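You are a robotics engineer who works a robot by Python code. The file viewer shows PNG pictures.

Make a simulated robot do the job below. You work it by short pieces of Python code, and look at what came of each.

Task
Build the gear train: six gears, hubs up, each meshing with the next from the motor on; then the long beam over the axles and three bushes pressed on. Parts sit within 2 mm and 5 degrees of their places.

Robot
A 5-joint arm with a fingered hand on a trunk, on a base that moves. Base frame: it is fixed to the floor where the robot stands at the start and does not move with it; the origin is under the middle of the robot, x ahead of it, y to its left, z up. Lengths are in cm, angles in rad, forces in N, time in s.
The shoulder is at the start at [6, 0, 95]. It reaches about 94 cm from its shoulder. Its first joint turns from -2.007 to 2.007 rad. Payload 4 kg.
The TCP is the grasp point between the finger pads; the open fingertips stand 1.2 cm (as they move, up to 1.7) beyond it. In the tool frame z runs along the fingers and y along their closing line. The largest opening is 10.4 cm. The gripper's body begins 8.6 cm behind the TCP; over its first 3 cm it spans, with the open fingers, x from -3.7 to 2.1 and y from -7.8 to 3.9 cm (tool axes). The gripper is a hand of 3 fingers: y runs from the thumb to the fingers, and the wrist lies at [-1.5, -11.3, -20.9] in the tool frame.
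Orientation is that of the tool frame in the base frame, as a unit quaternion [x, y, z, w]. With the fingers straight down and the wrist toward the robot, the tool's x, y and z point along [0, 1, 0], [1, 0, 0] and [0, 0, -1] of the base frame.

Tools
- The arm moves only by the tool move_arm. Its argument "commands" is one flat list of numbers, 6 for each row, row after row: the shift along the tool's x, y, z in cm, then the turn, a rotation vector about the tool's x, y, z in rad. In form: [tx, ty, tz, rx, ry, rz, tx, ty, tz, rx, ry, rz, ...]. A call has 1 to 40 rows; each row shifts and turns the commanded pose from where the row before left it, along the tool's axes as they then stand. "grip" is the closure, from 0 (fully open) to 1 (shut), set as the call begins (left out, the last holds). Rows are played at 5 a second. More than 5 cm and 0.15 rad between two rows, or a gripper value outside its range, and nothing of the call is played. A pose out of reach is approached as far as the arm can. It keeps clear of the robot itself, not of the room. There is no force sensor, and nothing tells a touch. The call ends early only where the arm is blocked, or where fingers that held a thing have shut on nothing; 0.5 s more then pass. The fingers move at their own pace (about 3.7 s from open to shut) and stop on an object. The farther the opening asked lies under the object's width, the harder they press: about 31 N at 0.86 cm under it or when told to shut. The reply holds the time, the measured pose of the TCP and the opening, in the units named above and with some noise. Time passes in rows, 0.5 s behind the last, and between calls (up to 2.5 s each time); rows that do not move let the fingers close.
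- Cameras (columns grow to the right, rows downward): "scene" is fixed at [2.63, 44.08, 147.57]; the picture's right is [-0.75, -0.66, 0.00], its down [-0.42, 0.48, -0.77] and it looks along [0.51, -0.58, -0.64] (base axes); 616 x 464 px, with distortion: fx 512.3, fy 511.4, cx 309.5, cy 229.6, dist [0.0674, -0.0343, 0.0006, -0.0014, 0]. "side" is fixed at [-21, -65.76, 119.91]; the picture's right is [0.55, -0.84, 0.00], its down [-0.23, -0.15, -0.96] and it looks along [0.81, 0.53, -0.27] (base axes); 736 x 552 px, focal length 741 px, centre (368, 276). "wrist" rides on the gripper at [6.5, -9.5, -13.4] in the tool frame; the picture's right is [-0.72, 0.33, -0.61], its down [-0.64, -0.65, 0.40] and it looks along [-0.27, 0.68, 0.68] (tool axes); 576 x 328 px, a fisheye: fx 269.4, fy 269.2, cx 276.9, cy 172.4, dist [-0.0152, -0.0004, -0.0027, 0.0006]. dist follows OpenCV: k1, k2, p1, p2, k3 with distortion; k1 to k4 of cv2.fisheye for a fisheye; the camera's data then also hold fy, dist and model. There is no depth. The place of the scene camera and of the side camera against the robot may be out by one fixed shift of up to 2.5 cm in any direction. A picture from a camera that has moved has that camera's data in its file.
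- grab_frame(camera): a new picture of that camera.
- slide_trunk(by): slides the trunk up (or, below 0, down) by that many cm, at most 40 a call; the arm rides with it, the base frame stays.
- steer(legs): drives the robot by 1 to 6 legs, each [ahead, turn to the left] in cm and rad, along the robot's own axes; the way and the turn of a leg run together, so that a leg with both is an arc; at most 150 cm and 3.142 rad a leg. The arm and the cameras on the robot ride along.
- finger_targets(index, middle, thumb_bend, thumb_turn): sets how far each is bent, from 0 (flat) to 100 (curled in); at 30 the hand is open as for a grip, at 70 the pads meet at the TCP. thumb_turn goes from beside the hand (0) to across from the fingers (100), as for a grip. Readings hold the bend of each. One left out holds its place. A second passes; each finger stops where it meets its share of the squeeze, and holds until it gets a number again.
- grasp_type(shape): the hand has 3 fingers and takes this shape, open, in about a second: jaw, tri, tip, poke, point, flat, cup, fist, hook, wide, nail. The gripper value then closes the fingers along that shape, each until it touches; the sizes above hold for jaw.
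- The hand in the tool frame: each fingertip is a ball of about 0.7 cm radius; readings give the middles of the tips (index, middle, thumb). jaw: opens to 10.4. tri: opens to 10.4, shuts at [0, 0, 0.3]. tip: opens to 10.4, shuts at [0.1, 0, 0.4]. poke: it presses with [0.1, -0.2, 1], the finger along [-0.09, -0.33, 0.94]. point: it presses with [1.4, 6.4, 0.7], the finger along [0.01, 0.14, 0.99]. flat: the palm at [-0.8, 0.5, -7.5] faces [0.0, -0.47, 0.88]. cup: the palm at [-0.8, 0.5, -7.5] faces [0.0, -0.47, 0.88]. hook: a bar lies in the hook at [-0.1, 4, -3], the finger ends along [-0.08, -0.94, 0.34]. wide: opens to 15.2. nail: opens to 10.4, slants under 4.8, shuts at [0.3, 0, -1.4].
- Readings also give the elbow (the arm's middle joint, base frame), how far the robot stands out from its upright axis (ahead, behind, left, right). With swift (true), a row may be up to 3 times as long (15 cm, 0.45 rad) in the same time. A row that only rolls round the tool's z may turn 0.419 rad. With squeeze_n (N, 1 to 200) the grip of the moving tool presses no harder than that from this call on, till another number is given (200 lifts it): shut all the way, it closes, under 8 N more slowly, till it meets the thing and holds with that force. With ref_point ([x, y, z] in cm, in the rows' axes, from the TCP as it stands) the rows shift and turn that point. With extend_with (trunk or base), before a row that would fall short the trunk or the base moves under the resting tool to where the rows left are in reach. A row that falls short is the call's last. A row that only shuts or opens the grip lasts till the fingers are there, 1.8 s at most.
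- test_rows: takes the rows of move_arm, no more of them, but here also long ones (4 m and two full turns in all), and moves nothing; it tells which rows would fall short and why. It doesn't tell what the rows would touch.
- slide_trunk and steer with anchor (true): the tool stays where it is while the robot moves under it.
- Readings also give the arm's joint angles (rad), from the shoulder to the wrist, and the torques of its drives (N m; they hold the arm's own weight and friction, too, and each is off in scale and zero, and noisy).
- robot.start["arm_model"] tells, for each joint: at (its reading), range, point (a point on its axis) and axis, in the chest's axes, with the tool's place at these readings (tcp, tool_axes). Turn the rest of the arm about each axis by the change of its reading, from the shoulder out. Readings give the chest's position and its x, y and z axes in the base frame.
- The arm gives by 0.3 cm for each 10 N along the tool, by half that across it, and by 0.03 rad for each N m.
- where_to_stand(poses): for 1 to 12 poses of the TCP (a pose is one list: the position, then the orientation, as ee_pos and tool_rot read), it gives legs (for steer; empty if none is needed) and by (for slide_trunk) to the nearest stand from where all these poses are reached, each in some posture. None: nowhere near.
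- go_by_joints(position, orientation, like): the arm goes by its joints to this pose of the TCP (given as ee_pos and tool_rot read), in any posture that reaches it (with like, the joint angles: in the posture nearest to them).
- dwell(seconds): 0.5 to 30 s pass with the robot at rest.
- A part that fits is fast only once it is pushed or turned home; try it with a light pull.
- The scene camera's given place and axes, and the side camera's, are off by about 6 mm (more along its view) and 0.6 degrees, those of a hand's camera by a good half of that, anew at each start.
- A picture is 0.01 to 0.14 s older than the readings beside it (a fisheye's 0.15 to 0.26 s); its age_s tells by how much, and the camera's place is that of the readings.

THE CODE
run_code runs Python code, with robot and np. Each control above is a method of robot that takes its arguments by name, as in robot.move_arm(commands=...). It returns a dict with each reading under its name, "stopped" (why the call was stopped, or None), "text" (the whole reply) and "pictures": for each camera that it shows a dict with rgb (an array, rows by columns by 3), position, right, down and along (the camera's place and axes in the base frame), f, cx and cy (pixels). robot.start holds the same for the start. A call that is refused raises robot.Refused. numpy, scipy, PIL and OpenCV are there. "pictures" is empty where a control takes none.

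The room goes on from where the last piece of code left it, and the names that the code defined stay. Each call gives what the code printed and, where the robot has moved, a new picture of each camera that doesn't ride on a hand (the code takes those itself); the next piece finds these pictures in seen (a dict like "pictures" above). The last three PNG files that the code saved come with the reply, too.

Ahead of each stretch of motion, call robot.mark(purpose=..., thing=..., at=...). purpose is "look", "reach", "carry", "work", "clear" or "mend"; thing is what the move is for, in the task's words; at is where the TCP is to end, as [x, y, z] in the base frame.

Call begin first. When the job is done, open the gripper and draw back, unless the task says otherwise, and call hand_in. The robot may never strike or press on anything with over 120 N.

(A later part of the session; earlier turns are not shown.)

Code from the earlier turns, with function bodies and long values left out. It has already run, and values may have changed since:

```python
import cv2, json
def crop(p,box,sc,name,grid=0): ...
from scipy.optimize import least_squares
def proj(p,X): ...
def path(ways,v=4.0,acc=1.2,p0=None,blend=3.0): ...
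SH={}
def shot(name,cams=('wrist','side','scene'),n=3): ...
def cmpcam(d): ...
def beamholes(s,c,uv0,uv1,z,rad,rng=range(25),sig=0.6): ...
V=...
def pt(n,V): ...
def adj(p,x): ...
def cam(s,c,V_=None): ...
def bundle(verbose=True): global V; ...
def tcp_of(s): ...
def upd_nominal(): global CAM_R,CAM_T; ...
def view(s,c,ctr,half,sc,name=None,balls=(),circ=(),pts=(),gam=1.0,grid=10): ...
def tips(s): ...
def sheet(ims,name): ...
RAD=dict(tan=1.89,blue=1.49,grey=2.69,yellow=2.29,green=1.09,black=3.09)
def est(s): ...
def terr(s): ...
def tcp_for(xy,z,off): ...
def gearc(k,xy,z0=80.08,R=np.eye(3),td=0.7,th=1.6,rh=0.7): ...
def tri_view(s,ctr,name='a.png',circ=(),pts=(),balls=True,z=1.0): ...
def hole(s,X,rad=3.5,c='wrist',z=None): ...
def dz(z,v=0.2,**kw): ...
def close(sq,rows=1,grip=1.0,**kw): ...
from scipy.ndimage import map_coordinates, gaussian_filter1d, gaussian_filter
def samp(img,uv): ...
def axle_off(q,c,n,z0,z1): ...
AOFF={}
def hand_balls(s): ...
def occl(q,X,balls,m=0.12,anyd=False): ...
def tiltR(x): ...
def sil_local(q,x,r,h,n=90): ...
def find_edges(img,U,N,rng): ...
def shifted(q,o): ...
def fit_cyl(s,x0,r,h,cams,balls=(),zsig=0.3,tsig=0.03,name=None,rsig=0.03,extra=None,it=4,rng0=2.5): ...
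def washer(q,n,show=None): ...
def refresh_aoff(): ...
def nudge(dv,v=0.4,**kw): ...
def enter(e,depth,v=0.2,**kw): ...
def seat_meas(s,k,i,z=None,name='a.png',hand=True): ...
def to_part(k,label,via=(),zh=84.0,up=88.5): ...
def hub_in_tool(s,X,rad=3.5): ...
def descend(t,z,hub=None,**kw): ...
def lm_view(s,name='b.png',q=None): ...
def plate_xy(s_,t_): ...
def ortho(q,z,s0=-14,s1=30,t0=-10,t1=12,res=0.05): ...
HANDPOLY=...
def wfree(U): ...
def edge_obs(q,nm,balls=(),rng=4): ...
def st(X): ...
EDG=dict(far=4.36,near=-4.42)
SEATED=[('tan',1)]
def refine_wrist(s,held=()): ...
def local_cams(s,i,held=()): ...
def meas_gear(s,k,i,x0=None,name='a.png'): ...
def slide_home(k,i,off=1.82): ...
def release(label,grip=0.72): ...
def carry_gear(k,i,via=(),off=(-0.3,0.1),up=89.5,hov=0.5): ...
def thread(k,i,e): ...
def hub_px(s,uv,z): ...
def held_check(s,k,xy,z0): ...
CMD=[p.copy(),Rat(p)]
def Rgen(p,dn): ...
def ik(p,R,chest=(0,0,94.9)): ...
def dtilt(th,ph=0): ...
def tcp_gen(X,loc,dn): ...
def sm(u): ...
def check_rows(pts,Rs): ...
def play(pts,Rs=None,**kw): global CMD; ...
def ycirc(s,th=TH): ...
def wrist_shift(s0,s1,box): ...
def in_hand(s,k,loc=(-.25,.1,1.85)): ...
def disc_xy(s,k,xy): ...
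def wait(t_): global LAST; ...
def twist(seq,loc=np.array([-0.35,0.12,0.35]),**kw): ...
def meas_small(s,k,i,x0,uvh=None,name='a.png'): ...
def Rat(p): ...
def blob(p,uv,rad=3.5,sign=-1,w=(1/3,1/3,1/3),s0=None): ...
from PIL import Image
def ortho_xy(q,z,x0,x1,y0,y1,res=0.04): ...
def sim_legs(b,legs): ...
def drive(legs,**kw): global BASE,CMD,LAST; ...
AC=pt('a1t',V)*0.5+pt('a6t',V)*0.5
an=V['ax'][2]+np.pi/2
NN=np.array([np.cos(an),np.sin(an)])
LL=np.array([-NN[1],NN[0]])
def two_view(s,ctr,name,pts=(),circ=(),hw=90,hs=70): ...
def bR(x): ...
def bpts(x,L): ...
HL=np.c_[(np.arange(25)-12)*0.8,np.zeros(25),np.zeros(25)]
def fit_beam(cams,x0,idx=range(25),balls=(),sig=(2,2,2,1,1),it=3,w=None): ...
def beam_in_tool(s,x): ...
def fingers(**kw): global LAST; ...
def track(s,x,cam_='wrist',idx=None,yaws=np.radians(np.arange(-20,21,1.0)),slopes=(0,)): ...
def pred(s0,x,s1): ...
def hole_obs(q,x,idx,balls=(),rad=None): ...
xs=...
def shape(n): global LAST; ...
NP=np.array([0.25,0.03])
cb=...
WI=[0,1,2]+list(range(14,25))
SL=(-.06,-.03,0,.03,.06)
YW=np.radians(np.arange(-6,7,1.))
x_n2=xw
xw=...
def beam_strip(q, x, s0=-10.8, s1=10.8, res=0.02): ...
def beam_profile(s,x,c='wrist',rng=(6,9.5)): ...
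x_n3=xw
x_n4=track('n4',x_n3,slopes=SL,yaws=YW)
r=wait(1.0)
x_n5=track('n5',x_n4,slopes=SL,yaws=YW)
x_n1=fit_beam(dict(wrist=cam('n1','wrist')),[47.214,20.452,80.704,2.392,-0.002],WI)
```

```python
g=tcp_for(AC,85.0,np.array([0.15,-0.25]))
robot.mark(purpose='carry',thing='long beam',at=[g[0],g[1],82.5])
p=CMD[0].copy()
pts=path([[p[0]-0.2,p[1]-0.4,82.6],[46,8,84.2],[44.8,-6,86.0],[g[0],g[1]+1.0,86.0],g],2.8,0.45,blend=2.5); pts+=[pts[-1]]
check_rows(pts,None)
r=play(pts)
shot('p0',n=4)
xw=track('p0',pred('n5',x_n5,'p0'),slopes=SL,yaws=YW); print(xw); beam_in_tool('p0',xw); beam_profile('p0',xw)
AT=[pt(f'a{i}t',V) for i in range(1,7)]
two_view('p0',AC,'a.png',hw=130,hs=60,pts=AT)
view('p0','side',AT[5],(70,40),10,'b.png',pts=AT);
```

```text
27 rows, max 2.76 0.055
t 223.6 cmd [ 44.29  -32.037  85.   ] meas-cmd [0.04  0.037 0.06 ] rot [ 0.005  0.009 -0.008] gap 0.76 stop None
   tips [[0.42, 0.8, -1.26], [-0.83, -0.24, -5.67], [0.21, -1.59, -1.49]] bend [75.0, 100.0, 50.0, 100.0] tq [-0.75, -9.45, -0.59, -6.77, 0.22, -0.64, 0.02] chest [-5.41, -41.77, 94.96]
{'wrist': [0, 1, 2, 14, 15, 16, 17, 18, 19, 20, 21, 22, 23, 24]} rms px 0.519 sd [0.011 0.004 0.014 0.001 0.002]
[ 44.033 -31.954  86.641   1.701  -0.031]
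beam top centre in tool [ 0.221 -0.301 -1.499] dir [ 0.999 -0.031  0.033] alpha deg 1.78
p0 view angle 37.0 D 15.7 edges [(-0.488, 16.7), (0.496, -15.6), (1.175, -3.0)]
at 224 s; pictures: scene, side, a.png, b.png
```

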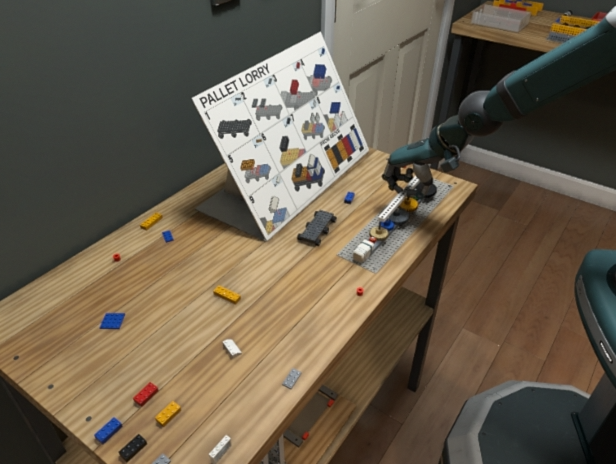

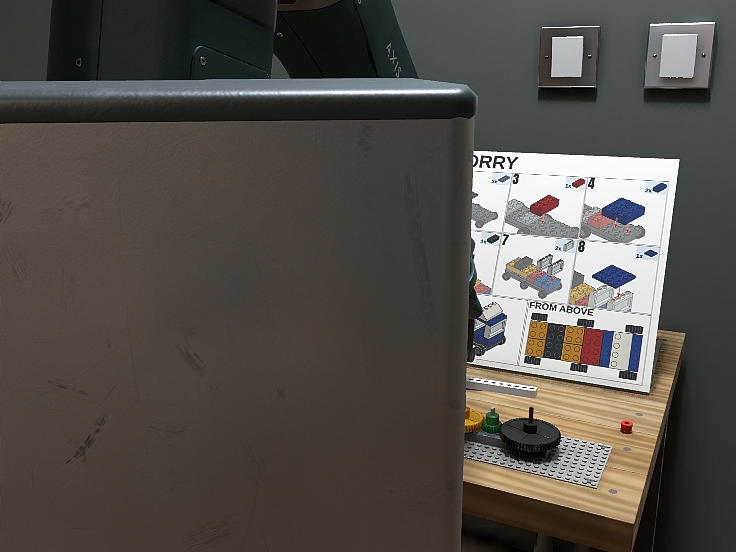

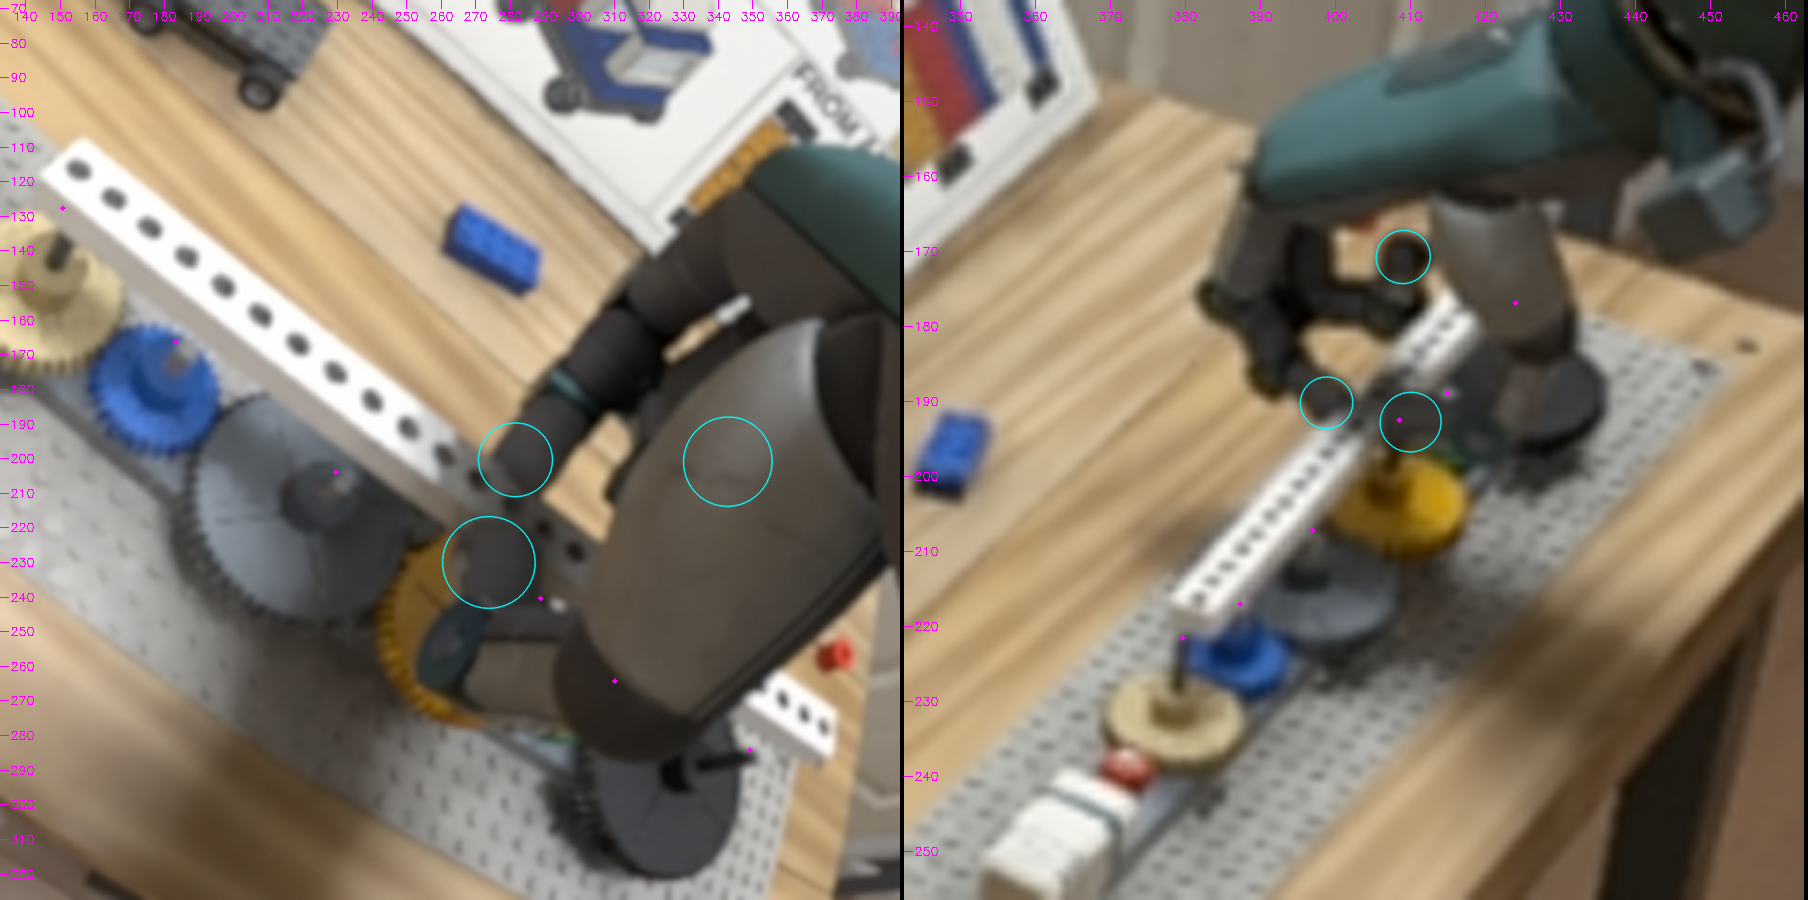

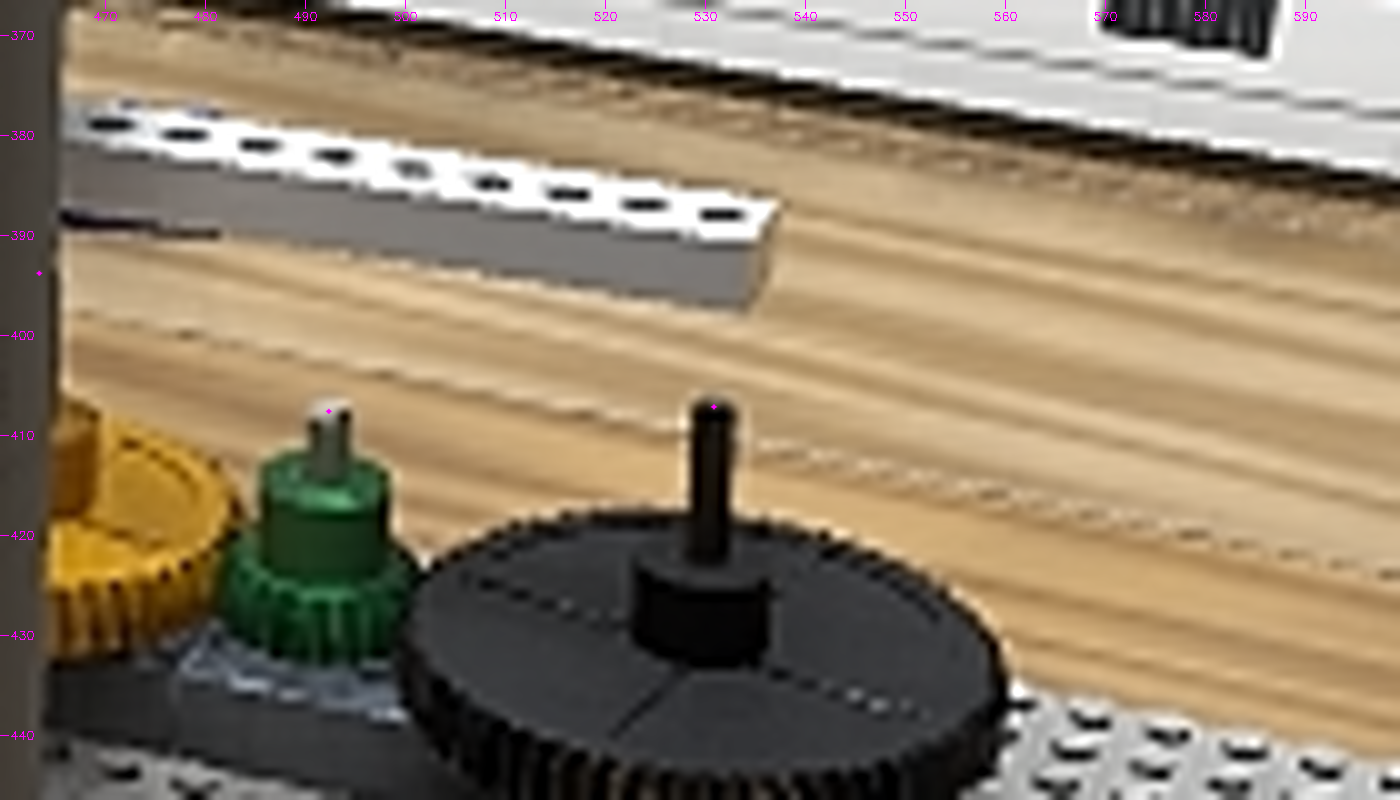

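```python
print(EDG,AOFF,RAD)
crop(255*(SH['p0']['wrist']['rgb']/255)**0.7,(60,60,400,328),5,'a.png',10);
```

```text
{'far': 4.36, 'near': -4.42} {('side', 1): array([ 0.074, -0.001]), ('side', 2): array([-0.158, -0.   ]), ('side', 3): array([0.095, 0.001]), ('side', 4): array([0.102, 0.003]), ('side', 5): array([0.124, 0.005]), ('side', 6): array([0.133, 0.008]), ('scene', 1): array([0.04 , 0.005]), ('scene', 2): array([-0.015, -0.002]), ('scene', 3): array([-0.079, -0.011]), ('scene', 4): array([0.032, 0.005]), ('scene', 5): array([-0.017, -0.003]), ('scene', 6): array([0.019, 0.003])} {'tan': 1.89, 'blue': 1.49, 'grey': 2.69, 'yellow': 2.29, 'green': 1.09, 'black': 3.09}
at 224 s; pictures: a.png
```

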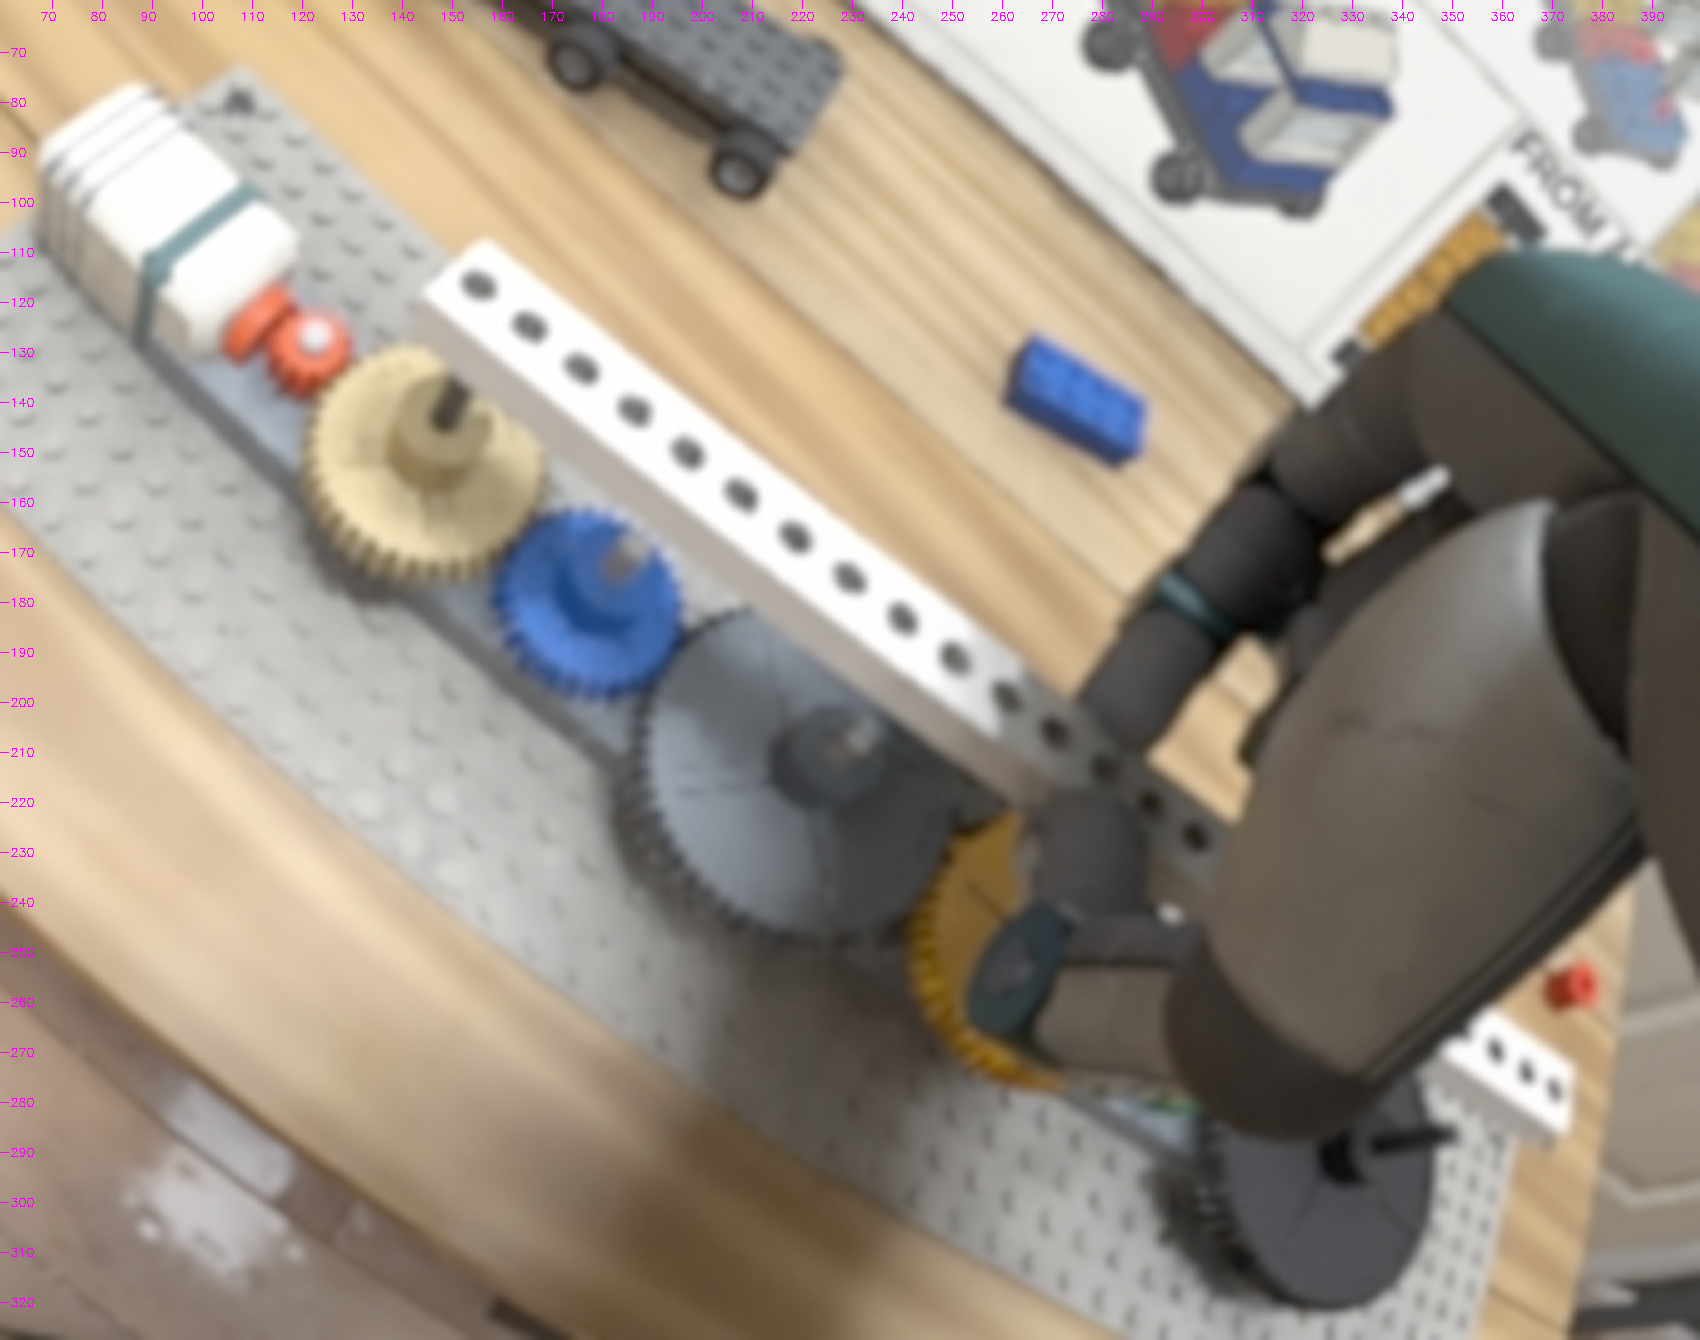

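```python
JAWPOLY=HANDPOLY
NAILPOLY=np.array([[345,108],[325,120],[280,172],[272,200],[264,218],[260,238],[250,255],[252,268],[268,277],[295,280],[305,290],[325,291],[390,232],[576,328],[576,100]],np.float32)
HANDPOLY=NAILPOLY
def line_obs(q,A,zs,rng=3.0):
    # middle of a dark upright axle at the heights zs
    P=np.array([[A[0],A[1],z] for z in zs]); U=proj(q,P); T=proj(q,P+[0,0,.05])-U; T/=np.linalg.norm(T,axis=1)[:,None]; N=np.c_[-T[:,1],T[:,0]]
    hw=0.23*q['f']/np.linalg.norm(A-q['position']); ts=np.arange(-rng-hw-2,rng+hw+2,0.1)
    pr=np.log(np.maximum(samp(q['rgb'],U[:,None]+ts[None,:,None]*N[:,None]).mean(-1),0)+25).mean(0); g=gaussian_filter1d(pr,5,order=1)
    cs=np.arange(-rng,rng,0.05); sc=np.array([[np.sqrt(max(np.interp(c+h,ts,g),0)*max(-np.interp(c-h,ts,g),0)) for h in hw*np.array([.8,.9,1,1.1,1.2])] for c in cs]).max(1); c=cs[np.argmax(sc)]
    return P.mean(0),U.mean(0)+c*N.mean(0),N.mean(0)
def wrist_marks(q,held,it,axz=None,gears=None):
    D=[]
    for nm in EDG:
        P,E,N,ss=edge_obs(q,nm,held,[5,2.5,2][it])
        if len(P): D.append((nm,P,E,N,np.full(len(P),0.25)))
    for k,i in gears or SEATED:
        xx=np.r_[pt(f'a{i}b',V)+[0,0,0.07],0,0]; L,N=sil_local(q,xx,RAD[k]-0.09,0.6); P=xx[:3]+L; U=proj(q,P)
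        t,g=find_edges(q['rgb'],U,N,[4,2,1.5][it])
        oth=[(pt(f'a{j}b',V)+[0,0,.3],RAD[kk]) for kk,j in SEATED if j!=i]+[(pt('pin',V)-[0,0,.5],.75),(pt(f'a{i}b',V)+[0,0,1.5],.8)]
        ok=wfree(U)&(g>4)&~occl(q,P,list(held)+oth,0.15,anyd=True)
        if ok.any(): D.append((k,P[ok],(U+t[:,None]*N[:,:2])[ok],N[ok,:2],np.full(ok.sum(),0.3)))
    u=proj(q,pt('pin',V))
    if wfree(u)[0] and not occl(q,pt('pin',V)[None],held)[0]:
        b=blob(q,u[0],4,sign=1,w=(0,.5,.5))
        if 0<np.linalg.norm(b-u[0])<4.5: D.append(('pin',np.array([pt('pin',V)]*2),np.array([b,b]),np.eye(2),np.full(2,2.5)))
    for i,zs in (axz or {}).items():
        if it: P,E,N=line_obs(q,pt(f'a{i}t',V),zs,1.5); D.append((f'a{i}',P[None],E[None],N[None],np.full(1,3.0)))
    return D
def mark_res(q,D):
    out=[]
    for nm,P,E,N,w in D:
        e=((proj(q,P)-E)*N).sum(1); out.append(w*np.sign(e)*np.sqrt(np.log1p((e/0.7)**2)))
    return np.concatenate(out)
def beam_balls(x): return [(c,0.62) for c in bpts(x,np.c_[np.arange(-9.8,9.9,0.4),np.zeros(50),np.full(50,-0.4)])]
def ends(x):
    out=[]
    for h,i in((24,1),(9,4),(0,6)):
        d=bpts(x,HL[h]-[0,0,0.78])[0]-pt(f'a{i}t',V); out.append([d[:2]@NN,d[:2]@LL,d[2]])
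    return np.array(out)
def meas_beam(s,x0,idx=None,axz=None,name='a.png',c0=None):
    idx=idx or dict(wrist=[0,1,2]+list(range(14,25)),side=range(0,8),scene=range(15,25)); axz=axz if axz is not None else {1:np.linspace(83.25,83.6,4),6:np.linspace(83.6,84.5,6)}
    q0=cam(s,'wrist'); xb=fit_beam(dict(wrist=q0),x0,idx['wrist']); held=beam_balls(xb); c=np.zeros(6) if c0 is None else c0.copy()
    for it in range(3):
        D=wrist_marks(adj(q0,c),held,it,axz)
        c=least_squares(lambda c:np.r_[mark_res(adj(q0,c),D),c[:3]/0.2,c[3:]/0.004],c,x_scale=[.05]*3+[.002]*3).x
    q=adj(q0,c); xb=fit_beam(dict(wrist=q),xb+np.r_[q['position']-q0['position'],0,0],idx['wrist'])
    print('wrist fix',c); print('wrist only: (far,left,up) of hole bottoms from a1,a4,a6\n',ends(xb),'yaw err',xb[3]-an-np.pi/2,'slope',xb[4])
    Q=dict(wrist=q,side=shifted(cam(s,'side'),AOFF['side',6]),scene=shifted(cam(s,'scene'),AOFF['scene',1]))
    O={k:hole_obs(Q[k],xb,idx[k],rad={'side':3.0,'scene':1.7}.get(k)) for k in Q}
    def res(z,k):
        qq=adj(q0,z[5:]) if k=='wrist' else Q[k]; o=O[k]
        return proj(qq,bpts(z[:5],HL[[i for i,_ in o]]))-np.array([b for _,b in o])
    def f(z):
        e=np.concatenate([res(z,k).ravel() for k in O if O[k]])
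        return np.r_[1.6*np.sign(e)*np.sqrt(np.log1p((e/0.4)**2)),mark_res(adj(q0,z[5:]),D),z[5:8]/0.2,z[8:]/0.004]
    z=least_squares(f,np.r_[xb,c],x_scale=[.05]*3+[.003]*2+[.05]*3+[.002]*3).x
    print({k:(len(O[k]),res(z,k).mean(0).round(2),res(z,k).std(0).round(2)) for k in O if O[k]})
    q=adj(q0,z[5:]); print({nm:round(float(np.median(((proj(q,P)-E)*N).sum(1))),2) for nm,P,E,N,w in D})
    print('joint\n',ends(z[:5]),'yaw err',z[3]-an-np.pi/2,'slope',z[4])
    if name:
        b=(90,70,390,328); sc=5.5; im=crop(255*(q['rgb']/255)**0.7,b,sc,None,10); tp=lambda U:(((U-b[:2]+0.5)*sc-0.5)*16).round().astype(np.int32); a=np.linspace(0,6.283,30)
        for nm,P,E,N,w in D:
            for e in tp(E): cv2.circle(im,tuple(int(v) for v in e),20,(255,0,0),-1,cv2.LINE_AA,4)
        for i in range(1,7):
            X=pt(f'a{i}t',V)
            for zz,rr in((X[2],.23),(83.12,.7)): cv2.polylines(im,[tp(proj(q,np.c_[X[0]+rr*np.cos(a),X[1]+rr*np.sin(a),a*0+zz]))],True,(0,255,0),1,cv2.LINE_AA,4)
        for e in tp(proj(q,bpts(z[:5],HL))): cv2.circle(im,tuple(int(v) for v in e),24,(255,0,255),-1,cv2.LINE_AA,4)
        Image.fromarray(im).save(name)
    SH[s]['q']=q; SH[s]['c']=z[5:]; SH[s]['beam']=z[:5]
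    return z[:5]
x_p0=fit_beam(dict(wrist=cam('p0','wrist')),xw,WI,it=5); beam_in_tool('p0',x_p0)
xb=meas_beam('p0',x_p0,c0=np.array([-0.15,-0.15,0,0,0,0.]))
```

```text
{'wrist': [0, 1, 2, 14, 15, 16, 17, 18, 19, 20, 21, 22, 23, 24]} rms px 0.519 sd [0.011 0.004 0.014 0.001 0.002]
beam top centre in tool [ 0.221 -0.301 -1.499] dir [ 0.999 -0.031  0.033] alpha deg 1.78
{'wrist': [0, 1, 2, 14, 15, 16, 17, 18, 19, 20, 21, 22, 23, 24]} rms px 0.519 sd [0.011 0.004 0.014 0.001 0.002]
{'wrist': [0, 1, 2, 14, 15, 16, 17, 18, 19, 20, 21, 22, 23, 24]} rms px 0.519 sd [0.011 0.004 0.014 0.001 0.002]
wrist fix [-0.181 -0.11  -0.167 -0.004  0.002  0.006]
wrist only: (far,left,up) of hole bottoms from a1,a4,a6
 [[-0.36   0.223  0.784]
 [ 0.033  0.236  1.172]
 [ 0.269  0.244  1.405]] yaw err 0.03278154491450813 slope -0.03235540197037183
{'wrist': (14, array([-0.15, -0.06]), array([0.62, 0.34])), 'side': (4, array([-1.08,  0.71]), array([0.55, 1.38])), 'scene': (9, array([-0.08, -0.01]), array([0.21, 0.24]))}
{'far': -0.13, 'near': -0.55, 'tan': 0.51, 'blue': 0.83, 'grey': -0.2, 'yellow': 0.48, 'green': -1.02, 'black': 0.04, 'pin': -0.14, 'a1': -0.29, 'a6': -0.1}
joint
 [[-0.393  0.176  0.828]
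 [ 0.034  0.188  1.143]
 [ 0.29   0.195  1.332]] yaw err 0.03558953885753313 slope -0.02626129247624013
at 224 s; pictures: a.png
```

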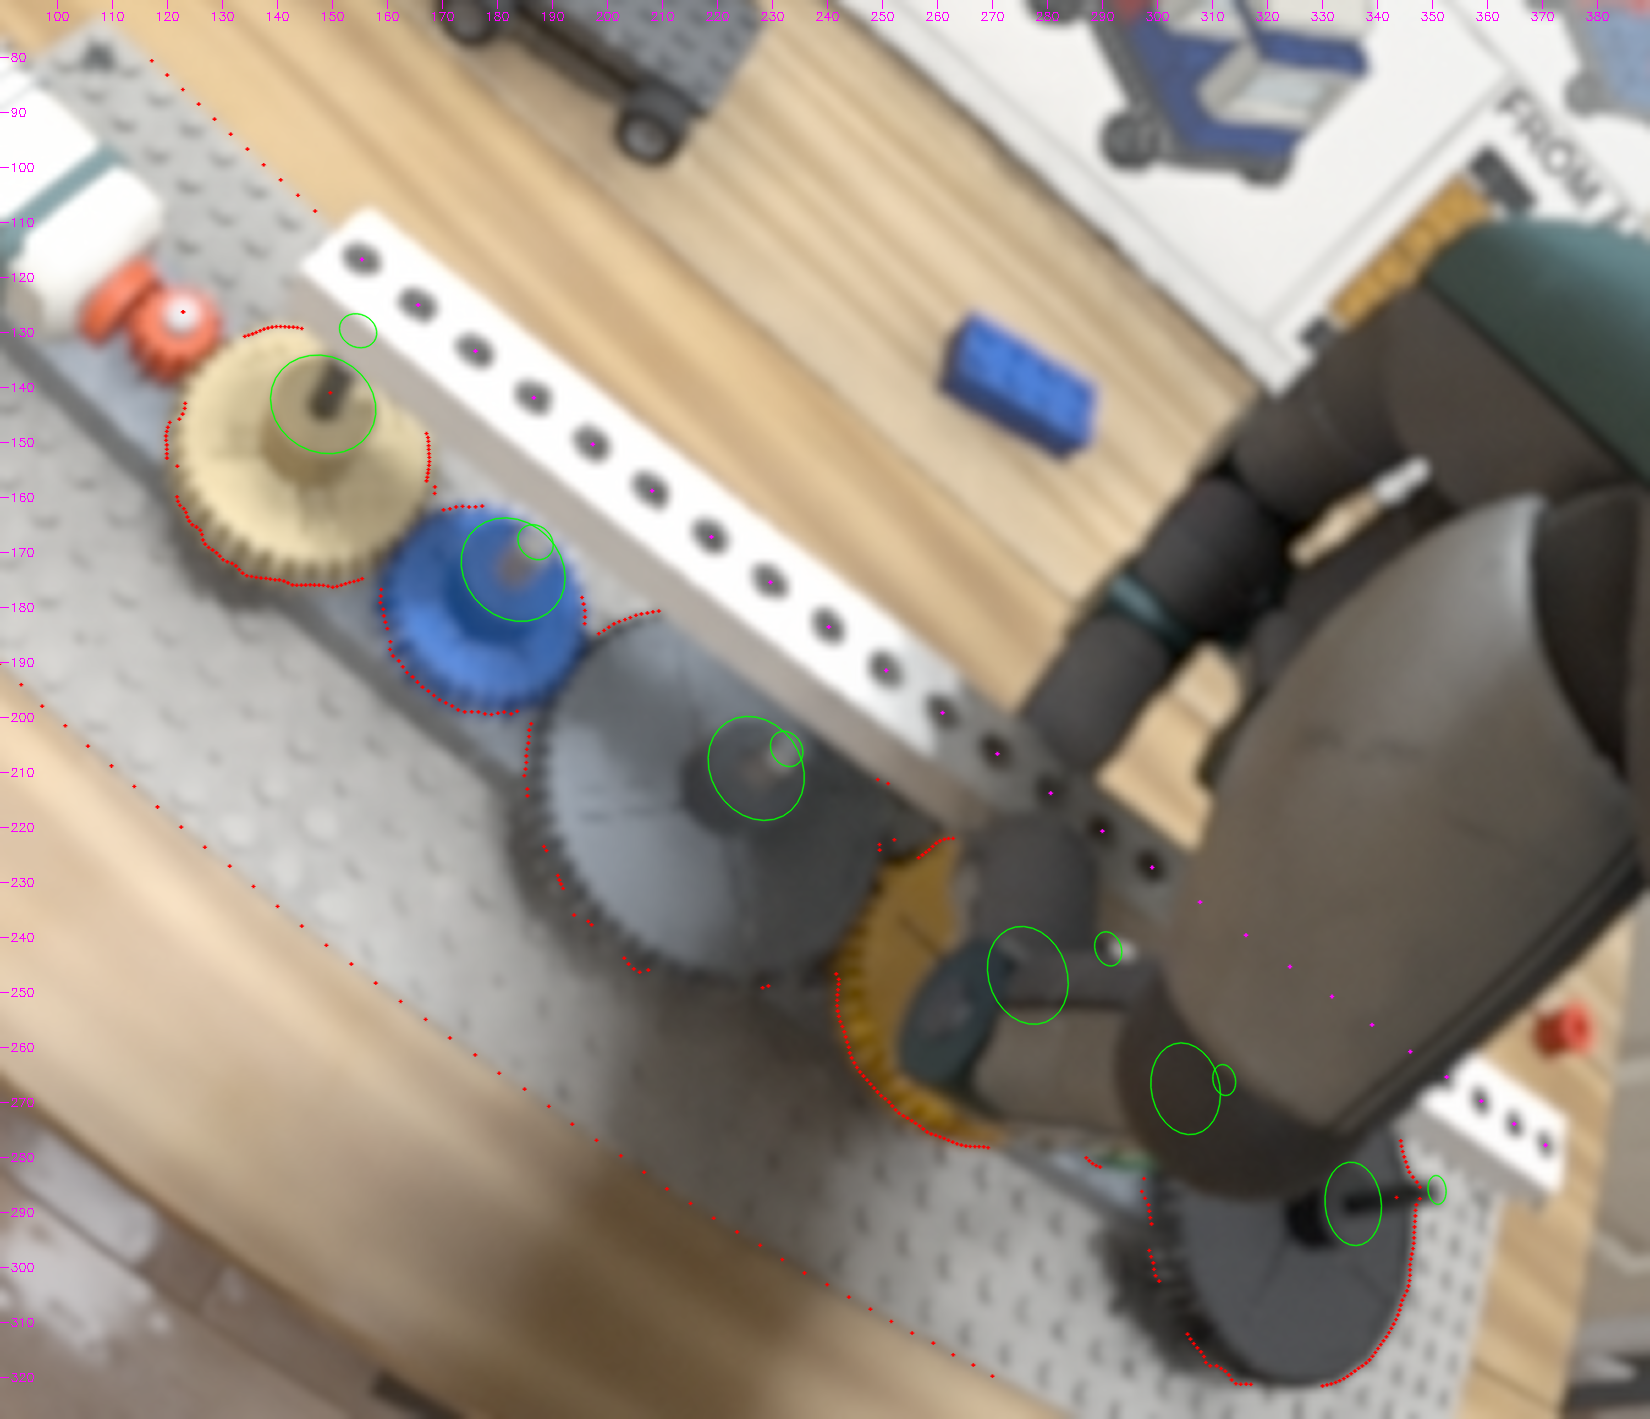

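```python
def hole_obs(q,x,idx,balls=(),rad=None,srch=None):
    g=q['rgb'].mean(-1); idx=list(idx); L=HL[idx]; S=lambda U:map_coordinates(g,[U[...,1],U[...,0]],order=1,mode='nearest')
    U=proj(q,bpts(x,L)); ring=np.array([proj(q,bpts(x,L+o)) for o in([.4,0,0],[-.4,0,0],[0,.42,0],[0,-.42,0])]); sp=np.linalg.norm(ring[0]-ring[1],axis=1)
    G=np.array([[u,v,0] for u in np.linspace(-.38,.38,17) for v in np.linspace(-.42,.42,17)]); wt=np.clip((1.05-np.hypot(G[:,0]/.38,G[:,1]/.42))/0.3,0,1)
    out=[]; runs=np.split(np.arange(len(idx)),np.where(np.diff(idx)>1)[0]+1)
    for run in runs:
        m=min(0.42*sp[run].min(),3.0); sh=np.array([[a,b] for a in np.arange(-m,m+.01,.2) for b in np.arange(-m,m+.01,.2)])
        sc=(S(ring[:,run][None]+sh[:,None,None]).min(1)-S(U[run][None]+sh[:,None])).mean(1); d0=sh[np.argmax(sc)]
        for j in run:
            W_=proj(q,bpts(x,L[j]+G)); d=d0.copy()
            for it in range(8):
                v=S(W_+d); k=wt*np.maximum(v.min()+0.75*(np.percentile(v[wt>0],80)-v.min())-v,0)
                if k.sum()<=0: break
                d=(k@(W_+d))/k.sum()-U[j]
            if np.linalg.norm(d-d0)<0.25*sp[j]: out.append((idx[j],U[j]+d))
    return out
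_wm=wrist_marks
def wrist_marks(q,held,it,axz=None,gears=None):
    D=[]
    for nm,P,E,N,w in _wm(q,held,it,axz,[('tan',1),('blue',2),('yellow',4),('black',6)]):
        ok=(N[:,0]>0.1) if nm=='black' else np.ones(len(P),bool)
        if ok.any(): D.append((nm,P[ok],E[ok],N[ok],w[ok]*(0.7 if nm in RAD else 1)))
    for nm in ('p3',):
        u=proj(q,pt(nm,V))
        if wfree(u)[0] and not occl(q,pt(nm,V)[None],held,0.4)[0]:
            b=blob(q,u[0],4.5)
            if 0<np.linalg.norm(b-u[0])<4.5: D.append((nm,np.array([pt(nm,V)]*2),np.array([b,b]),np.eye(2),np.full(2,1.2)))
    return D
xb=meas_beam('p0',x_p0,c0=SH['p0']['c'])
Q=dict(side=shifted(cam('p0','side'),AOFF['side',6]),scene=shifted(cam('p0','scene'),AOFF['scene',1]))
xf=fit_beam(Q,xb,dict(side=range(0,8),scene=range(15,25)),sig=(1,1,1,.01,.01)); print(ends(xf),xf[3]-an-np.pi/2,xf[4])
sheet([view('p0','side',AT[5]+[0,2,1],(45,25),10,pts=list(bpts(xf,HL[:9]))+AT),view('p0','scene',AT[1],22,16,pts=list(bpts(xf,HL[14:]))+AT)],'b.png')
```

```text
{'wrist': [0, 1, 2, 14, 15, 16, 17, 18, 19, 20, 21, 22, 23, 24]} rms px 0.386 sd [0.011 0.004 0.014 0.001 0.002]
{'wrist': [0, 1, 2, 14, 15, 16, 17, 18, 19, 20, 21, 22, 23, 24]} rms px 0.386 sd [0.011 0.004 0.014 0.001 0.002]
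wrist fix [-0.178 -0.102 -0.146 -0.004  0.003  0.004]
wrist only: (far,left,up) of hole bottoms from a1,a4,a6
 [[-0.348  0.226  0.77 ]
 [ 0.036  0.238  1.142]
 [ 0.266  0.245  1.366]] yaw err 0.03199827191593463 slope -0.03103688131026927
{'wrist': (14, array([-0.08, -0.05]), array([0.44, 0.31])), 'side': (8, array([-0.24, -0.04]), array([0.17, 0.15])), 'scene': (9, array([-0.08,  0.01]), array([0.23, 0.27]))}
{'far': -0.02, 'near': -0.48, 'tan': 0.45, 'blue': 1.01, 'yellow': 0.18, 'black': 2.0, 'pin': -0.53, 'a1': -1.02, 'a6': -0.04, 'p3': -0.13}
joint
 [[-0.365  0.107  0.794]
 [ 0.074  0.117  1.012]
 [ 0.338  0.123  1.143]] yaw err 0.03664346091789983 slope -0.018188535592489452
{'side': [0, 1, 2, 3, 4, 5, 6, 7], 'scene': [16, 17, 18, 19, 20, 21, 22, 23]} rms px 0.165 sd [0.029 0.022 0.014 0.006 0.004]
[[-0.338  0.068  0.736]
 [ 0.049  0.077  1.012]
 [ 0.281  0.083  1.178]] 0.032241117219762305 -0.0230167545000295
at 224 s; pictures: a.png, b.png
```

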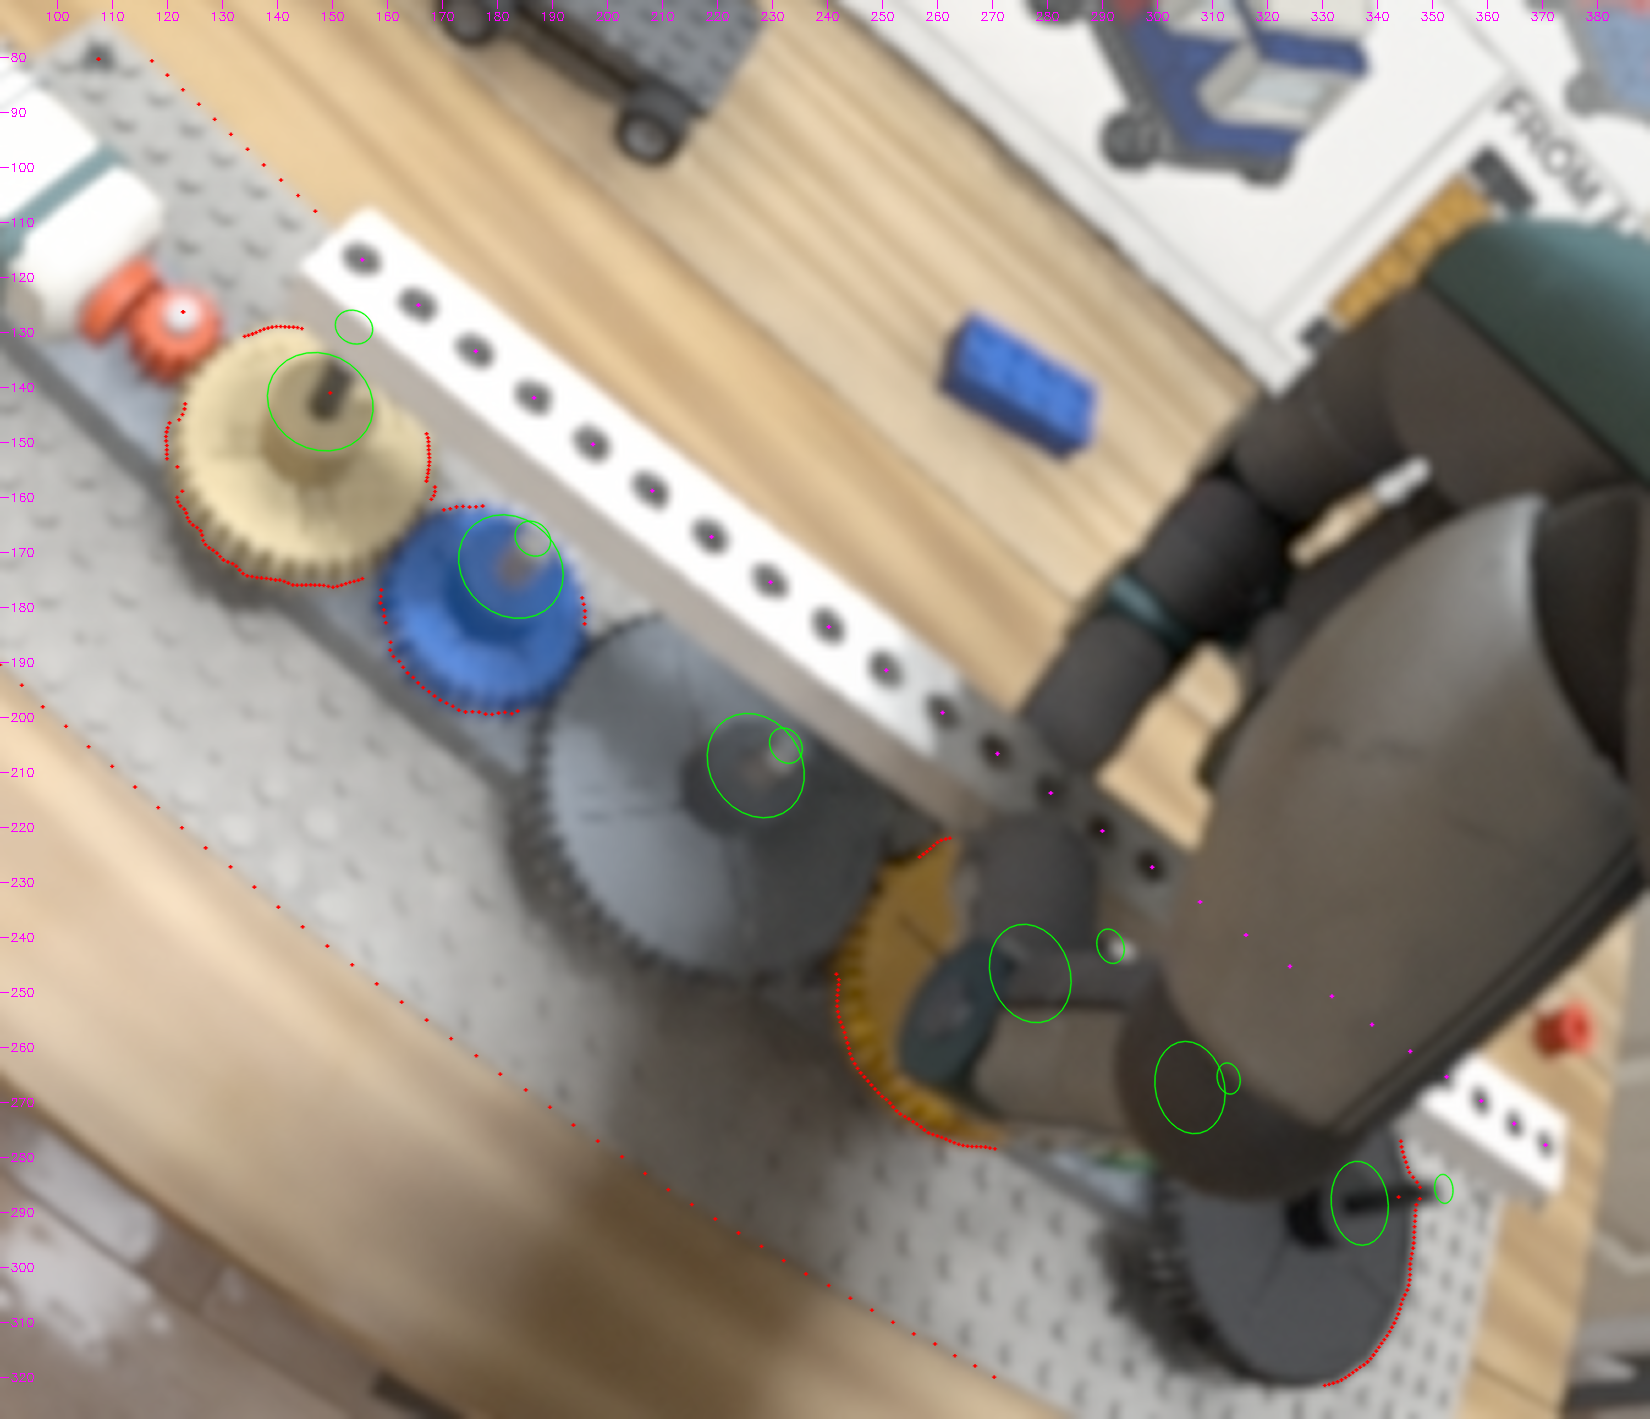

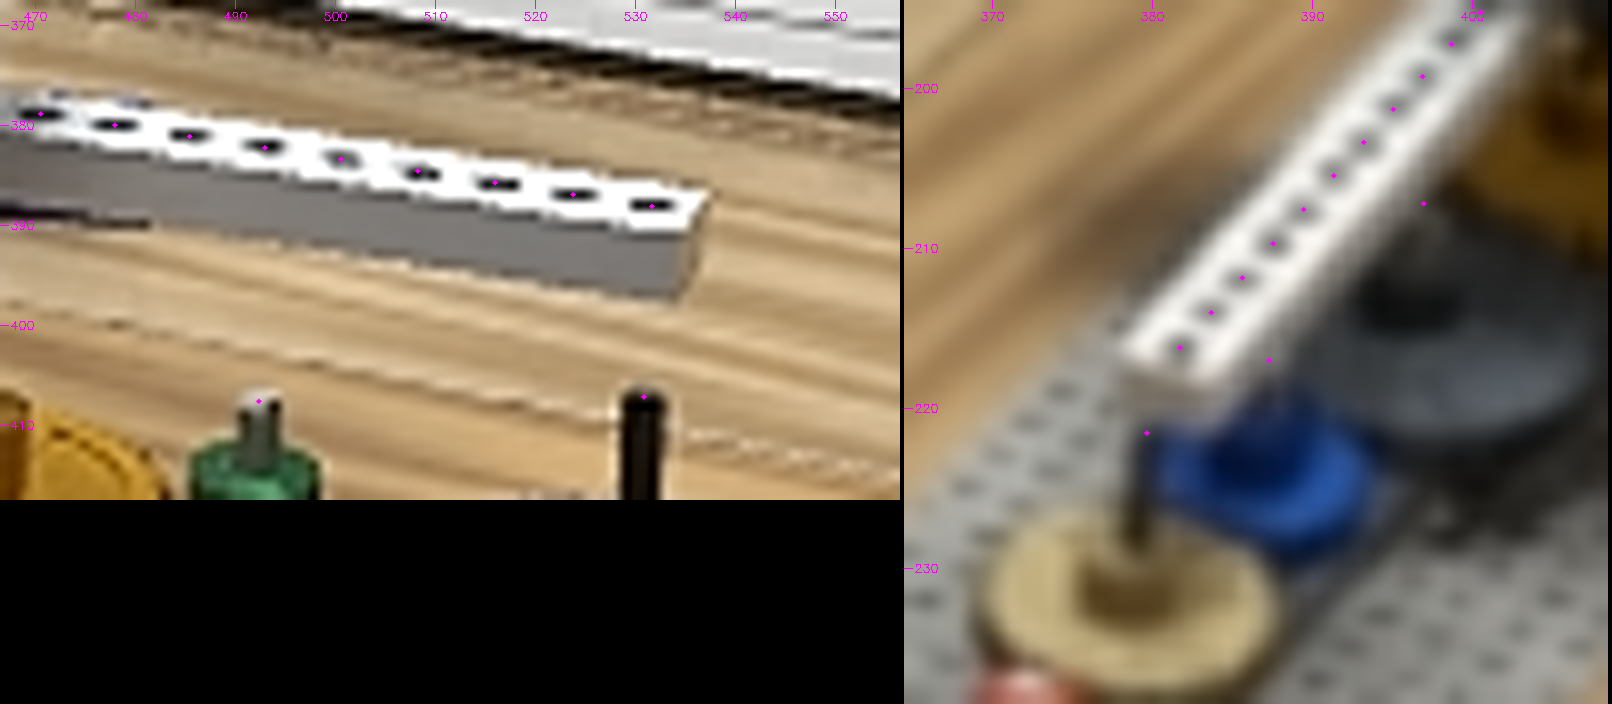

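```python
shot('p1',n=4); print({c:SH['p1'][c].get('age_s') for c in('wrist','side','scene')}, np.abs(SH['p1']['wrist']['rgb']-SH['p0']['wrist']['rgb']).mean())
xb=meas_beam('p1',x_p0,c0=SH['p0']['c'])
def fixed_beam(s,xb,idx=None):
    Q=dict(side=shifted(cam(s,'side'),AOFF['side',6]),scene=shifted(cam(s,'scene'),AOFF['scene',1]))
    xf=fit_beam(Q,xb,idx or dict(side=range(0,8),scene=range(15,25)),sig=(1,1,1,.01,.01)); print('fixed only\n',ends(xf),xf[3]-an-np.pi/2,xf[4]); return xf
xf=fixed_beam('p1',xb)
for s_,x_ in(('p1',x_p0),('n5',x_n5),('n1',x_n1)):
    q=cam(s_,'wrist'); x_=fit_beam(dict(wrist=q),x_,WI); print(s_,[(i,(b-proj(q,bpts(x_,HL[i]))[0]).round(2).tolist()) for i,b in hole_obs(q,x_,[0,1,2,10,11]+list(range(14,25)))])
```

```text
{'wrist': 0.201, 'side': 0.079, 'scene': 0.107} 6.2009745
{'wrist': [0, 1, 2, 14, 15, 16, 17, 18, 19, 20, 21, 22, 23, 24]} rms px 0.382 sd [0.011 0.004 0.014 0.001 0.002]
{'wrist': [0, 1, 2, 14, 15, 16, 17, 18, 19, 20, 21, 22, 23, 24]} rms px 0.382 sd [0.011 0.004 0.014 0.001 0.002]
wrist fix [-0.173 -0.101 -0.152 -0.004  0.003  0.004]
wrist only: (far,left,up) of hole bottoms from a1,a4,a6
 [[-0.351  0.223  0.776]
 [ 0.034  0.235  1.148]
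 [ 0.265  0.242  1.372]] yaw err 0.03211572634747162 slope -0.031017058433056396
{'wrist': (14, array([-0.08, -0.05]), array([0.43, 0.31])), 'side': (8, array([-0.25, -0.03]), array([0.17, 0.15])), 'scene': (8, array([-0.04, -0.05]), array([0.16, 0.2 ]))}
{'far': -0.07, 'near': -0.48, 'tan': 0.44, 'blue': 1.02, 'yellow': 0.12, 'black': 1.96, 'pin': -0.53, 'a1': -0.99, 'a6': -0.01, 'p3': -0.16}
joint
 [[-0.361  0.108  0.788]
 [ 0.077  0.118  1.009]
 [ 0.34   0.124  1.142]] yaw err 0.036510027469777384 slope -0.018477134746863782
{'side': [0, 1, 2, 3, 4, 5, 6, 7], 'scene': [16, 17, 18, 19, 20, 21, 22, 23]} rms px 0.165 sd [0.029 0.022 0.014 0.006 0.004]
fixed only
 [[-0.337  0.067  0.735]
 [ 0.048  0.077  1.012]
 [ 0.279  0.082  1.179]] 0.03210640234469908 -0.023101035986228854
{'wrist': [0, 1, 2, 14, 15, 16, 17, 18, 19, 20, 21, 22, 23, 24]} rms px 0.382 sd [0.011 0.004 0.014 0.001 0.002]
p1 [(0, [0.1, -0.14]), (1, [-0.0, 0.18]), (2, [-0.16, -0.03]), (10, [-0.44, -0.38]), (11, [-0.97, 0.51]), (14, [1.63, 1.12]), (15, [0.15, 0.04]), (16, [-0.02, -0.07]), (17, [-0.03, -0.09]), (18, [-0.1, -0.02]), (19, [-0.09, -0.09]), (20, [-0.04, 0.01]), (21, [0.05, 0.01]), (22, [0.05, 0.03]), (23, [0.0, 0.01]), (24, [0.0, 0.04])]
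{'wrist': [0, 1, 2, 14, 15, 16, 17, 18, 19, 20, 21, 22, 23, 24]} rms px 0.167 sd [0.008 0.009 0.013 0.001 0.002]
n5 [(0, [0.18, 0.1]), (1, [-0.08, -0.04]), (2, [-0.03, -0.02]), (10, [-0.65, -0.8]), (14, [-0.23, -0.53]), (15, [-0.15, -0.39]), (16, [0.05, 0.08]), (17, [0.07, 0.15]), (18, [0.2, 0.32]), (19, [0.05, 0.06]), (20, [0.07, 0.08]), (21, [0.04, -0.02]), (22, [-0.07, -0.03]), (23, [-0.06, -0.04]), (24, [-0.04, -0.1])]
{'wrist': [0, 1, 2, 14, 15, 16, 17, 18, 19, 20, 21, 22, 23, 24]} rms px 0.154 sd [0.008 0.009 0.013 0.001 0.002]
n1 [(0, [0.14, -0.05]), (1, [-0.09, -0.09]), (2, [0.01, 0.24]), (10, [-0.29, -0.41]), (11, [-0.05, -0.28]), (14, [-0.25, -0.41]), (15, [-0.24, -0.31]), (16, [0.13, 0.16]), (17, [0.07, 0.17]), (18, [0.17, 0.15]), (19, [0.03, 0.08]), (20, [0.1, 0.02]), (21, [-0.12, -0.08]), (22, [0.05, 0.04]), (23, [-0.07, -0.09]), (24, [-0.02, -0.05])]
at 224 s; pictures: a.png
```

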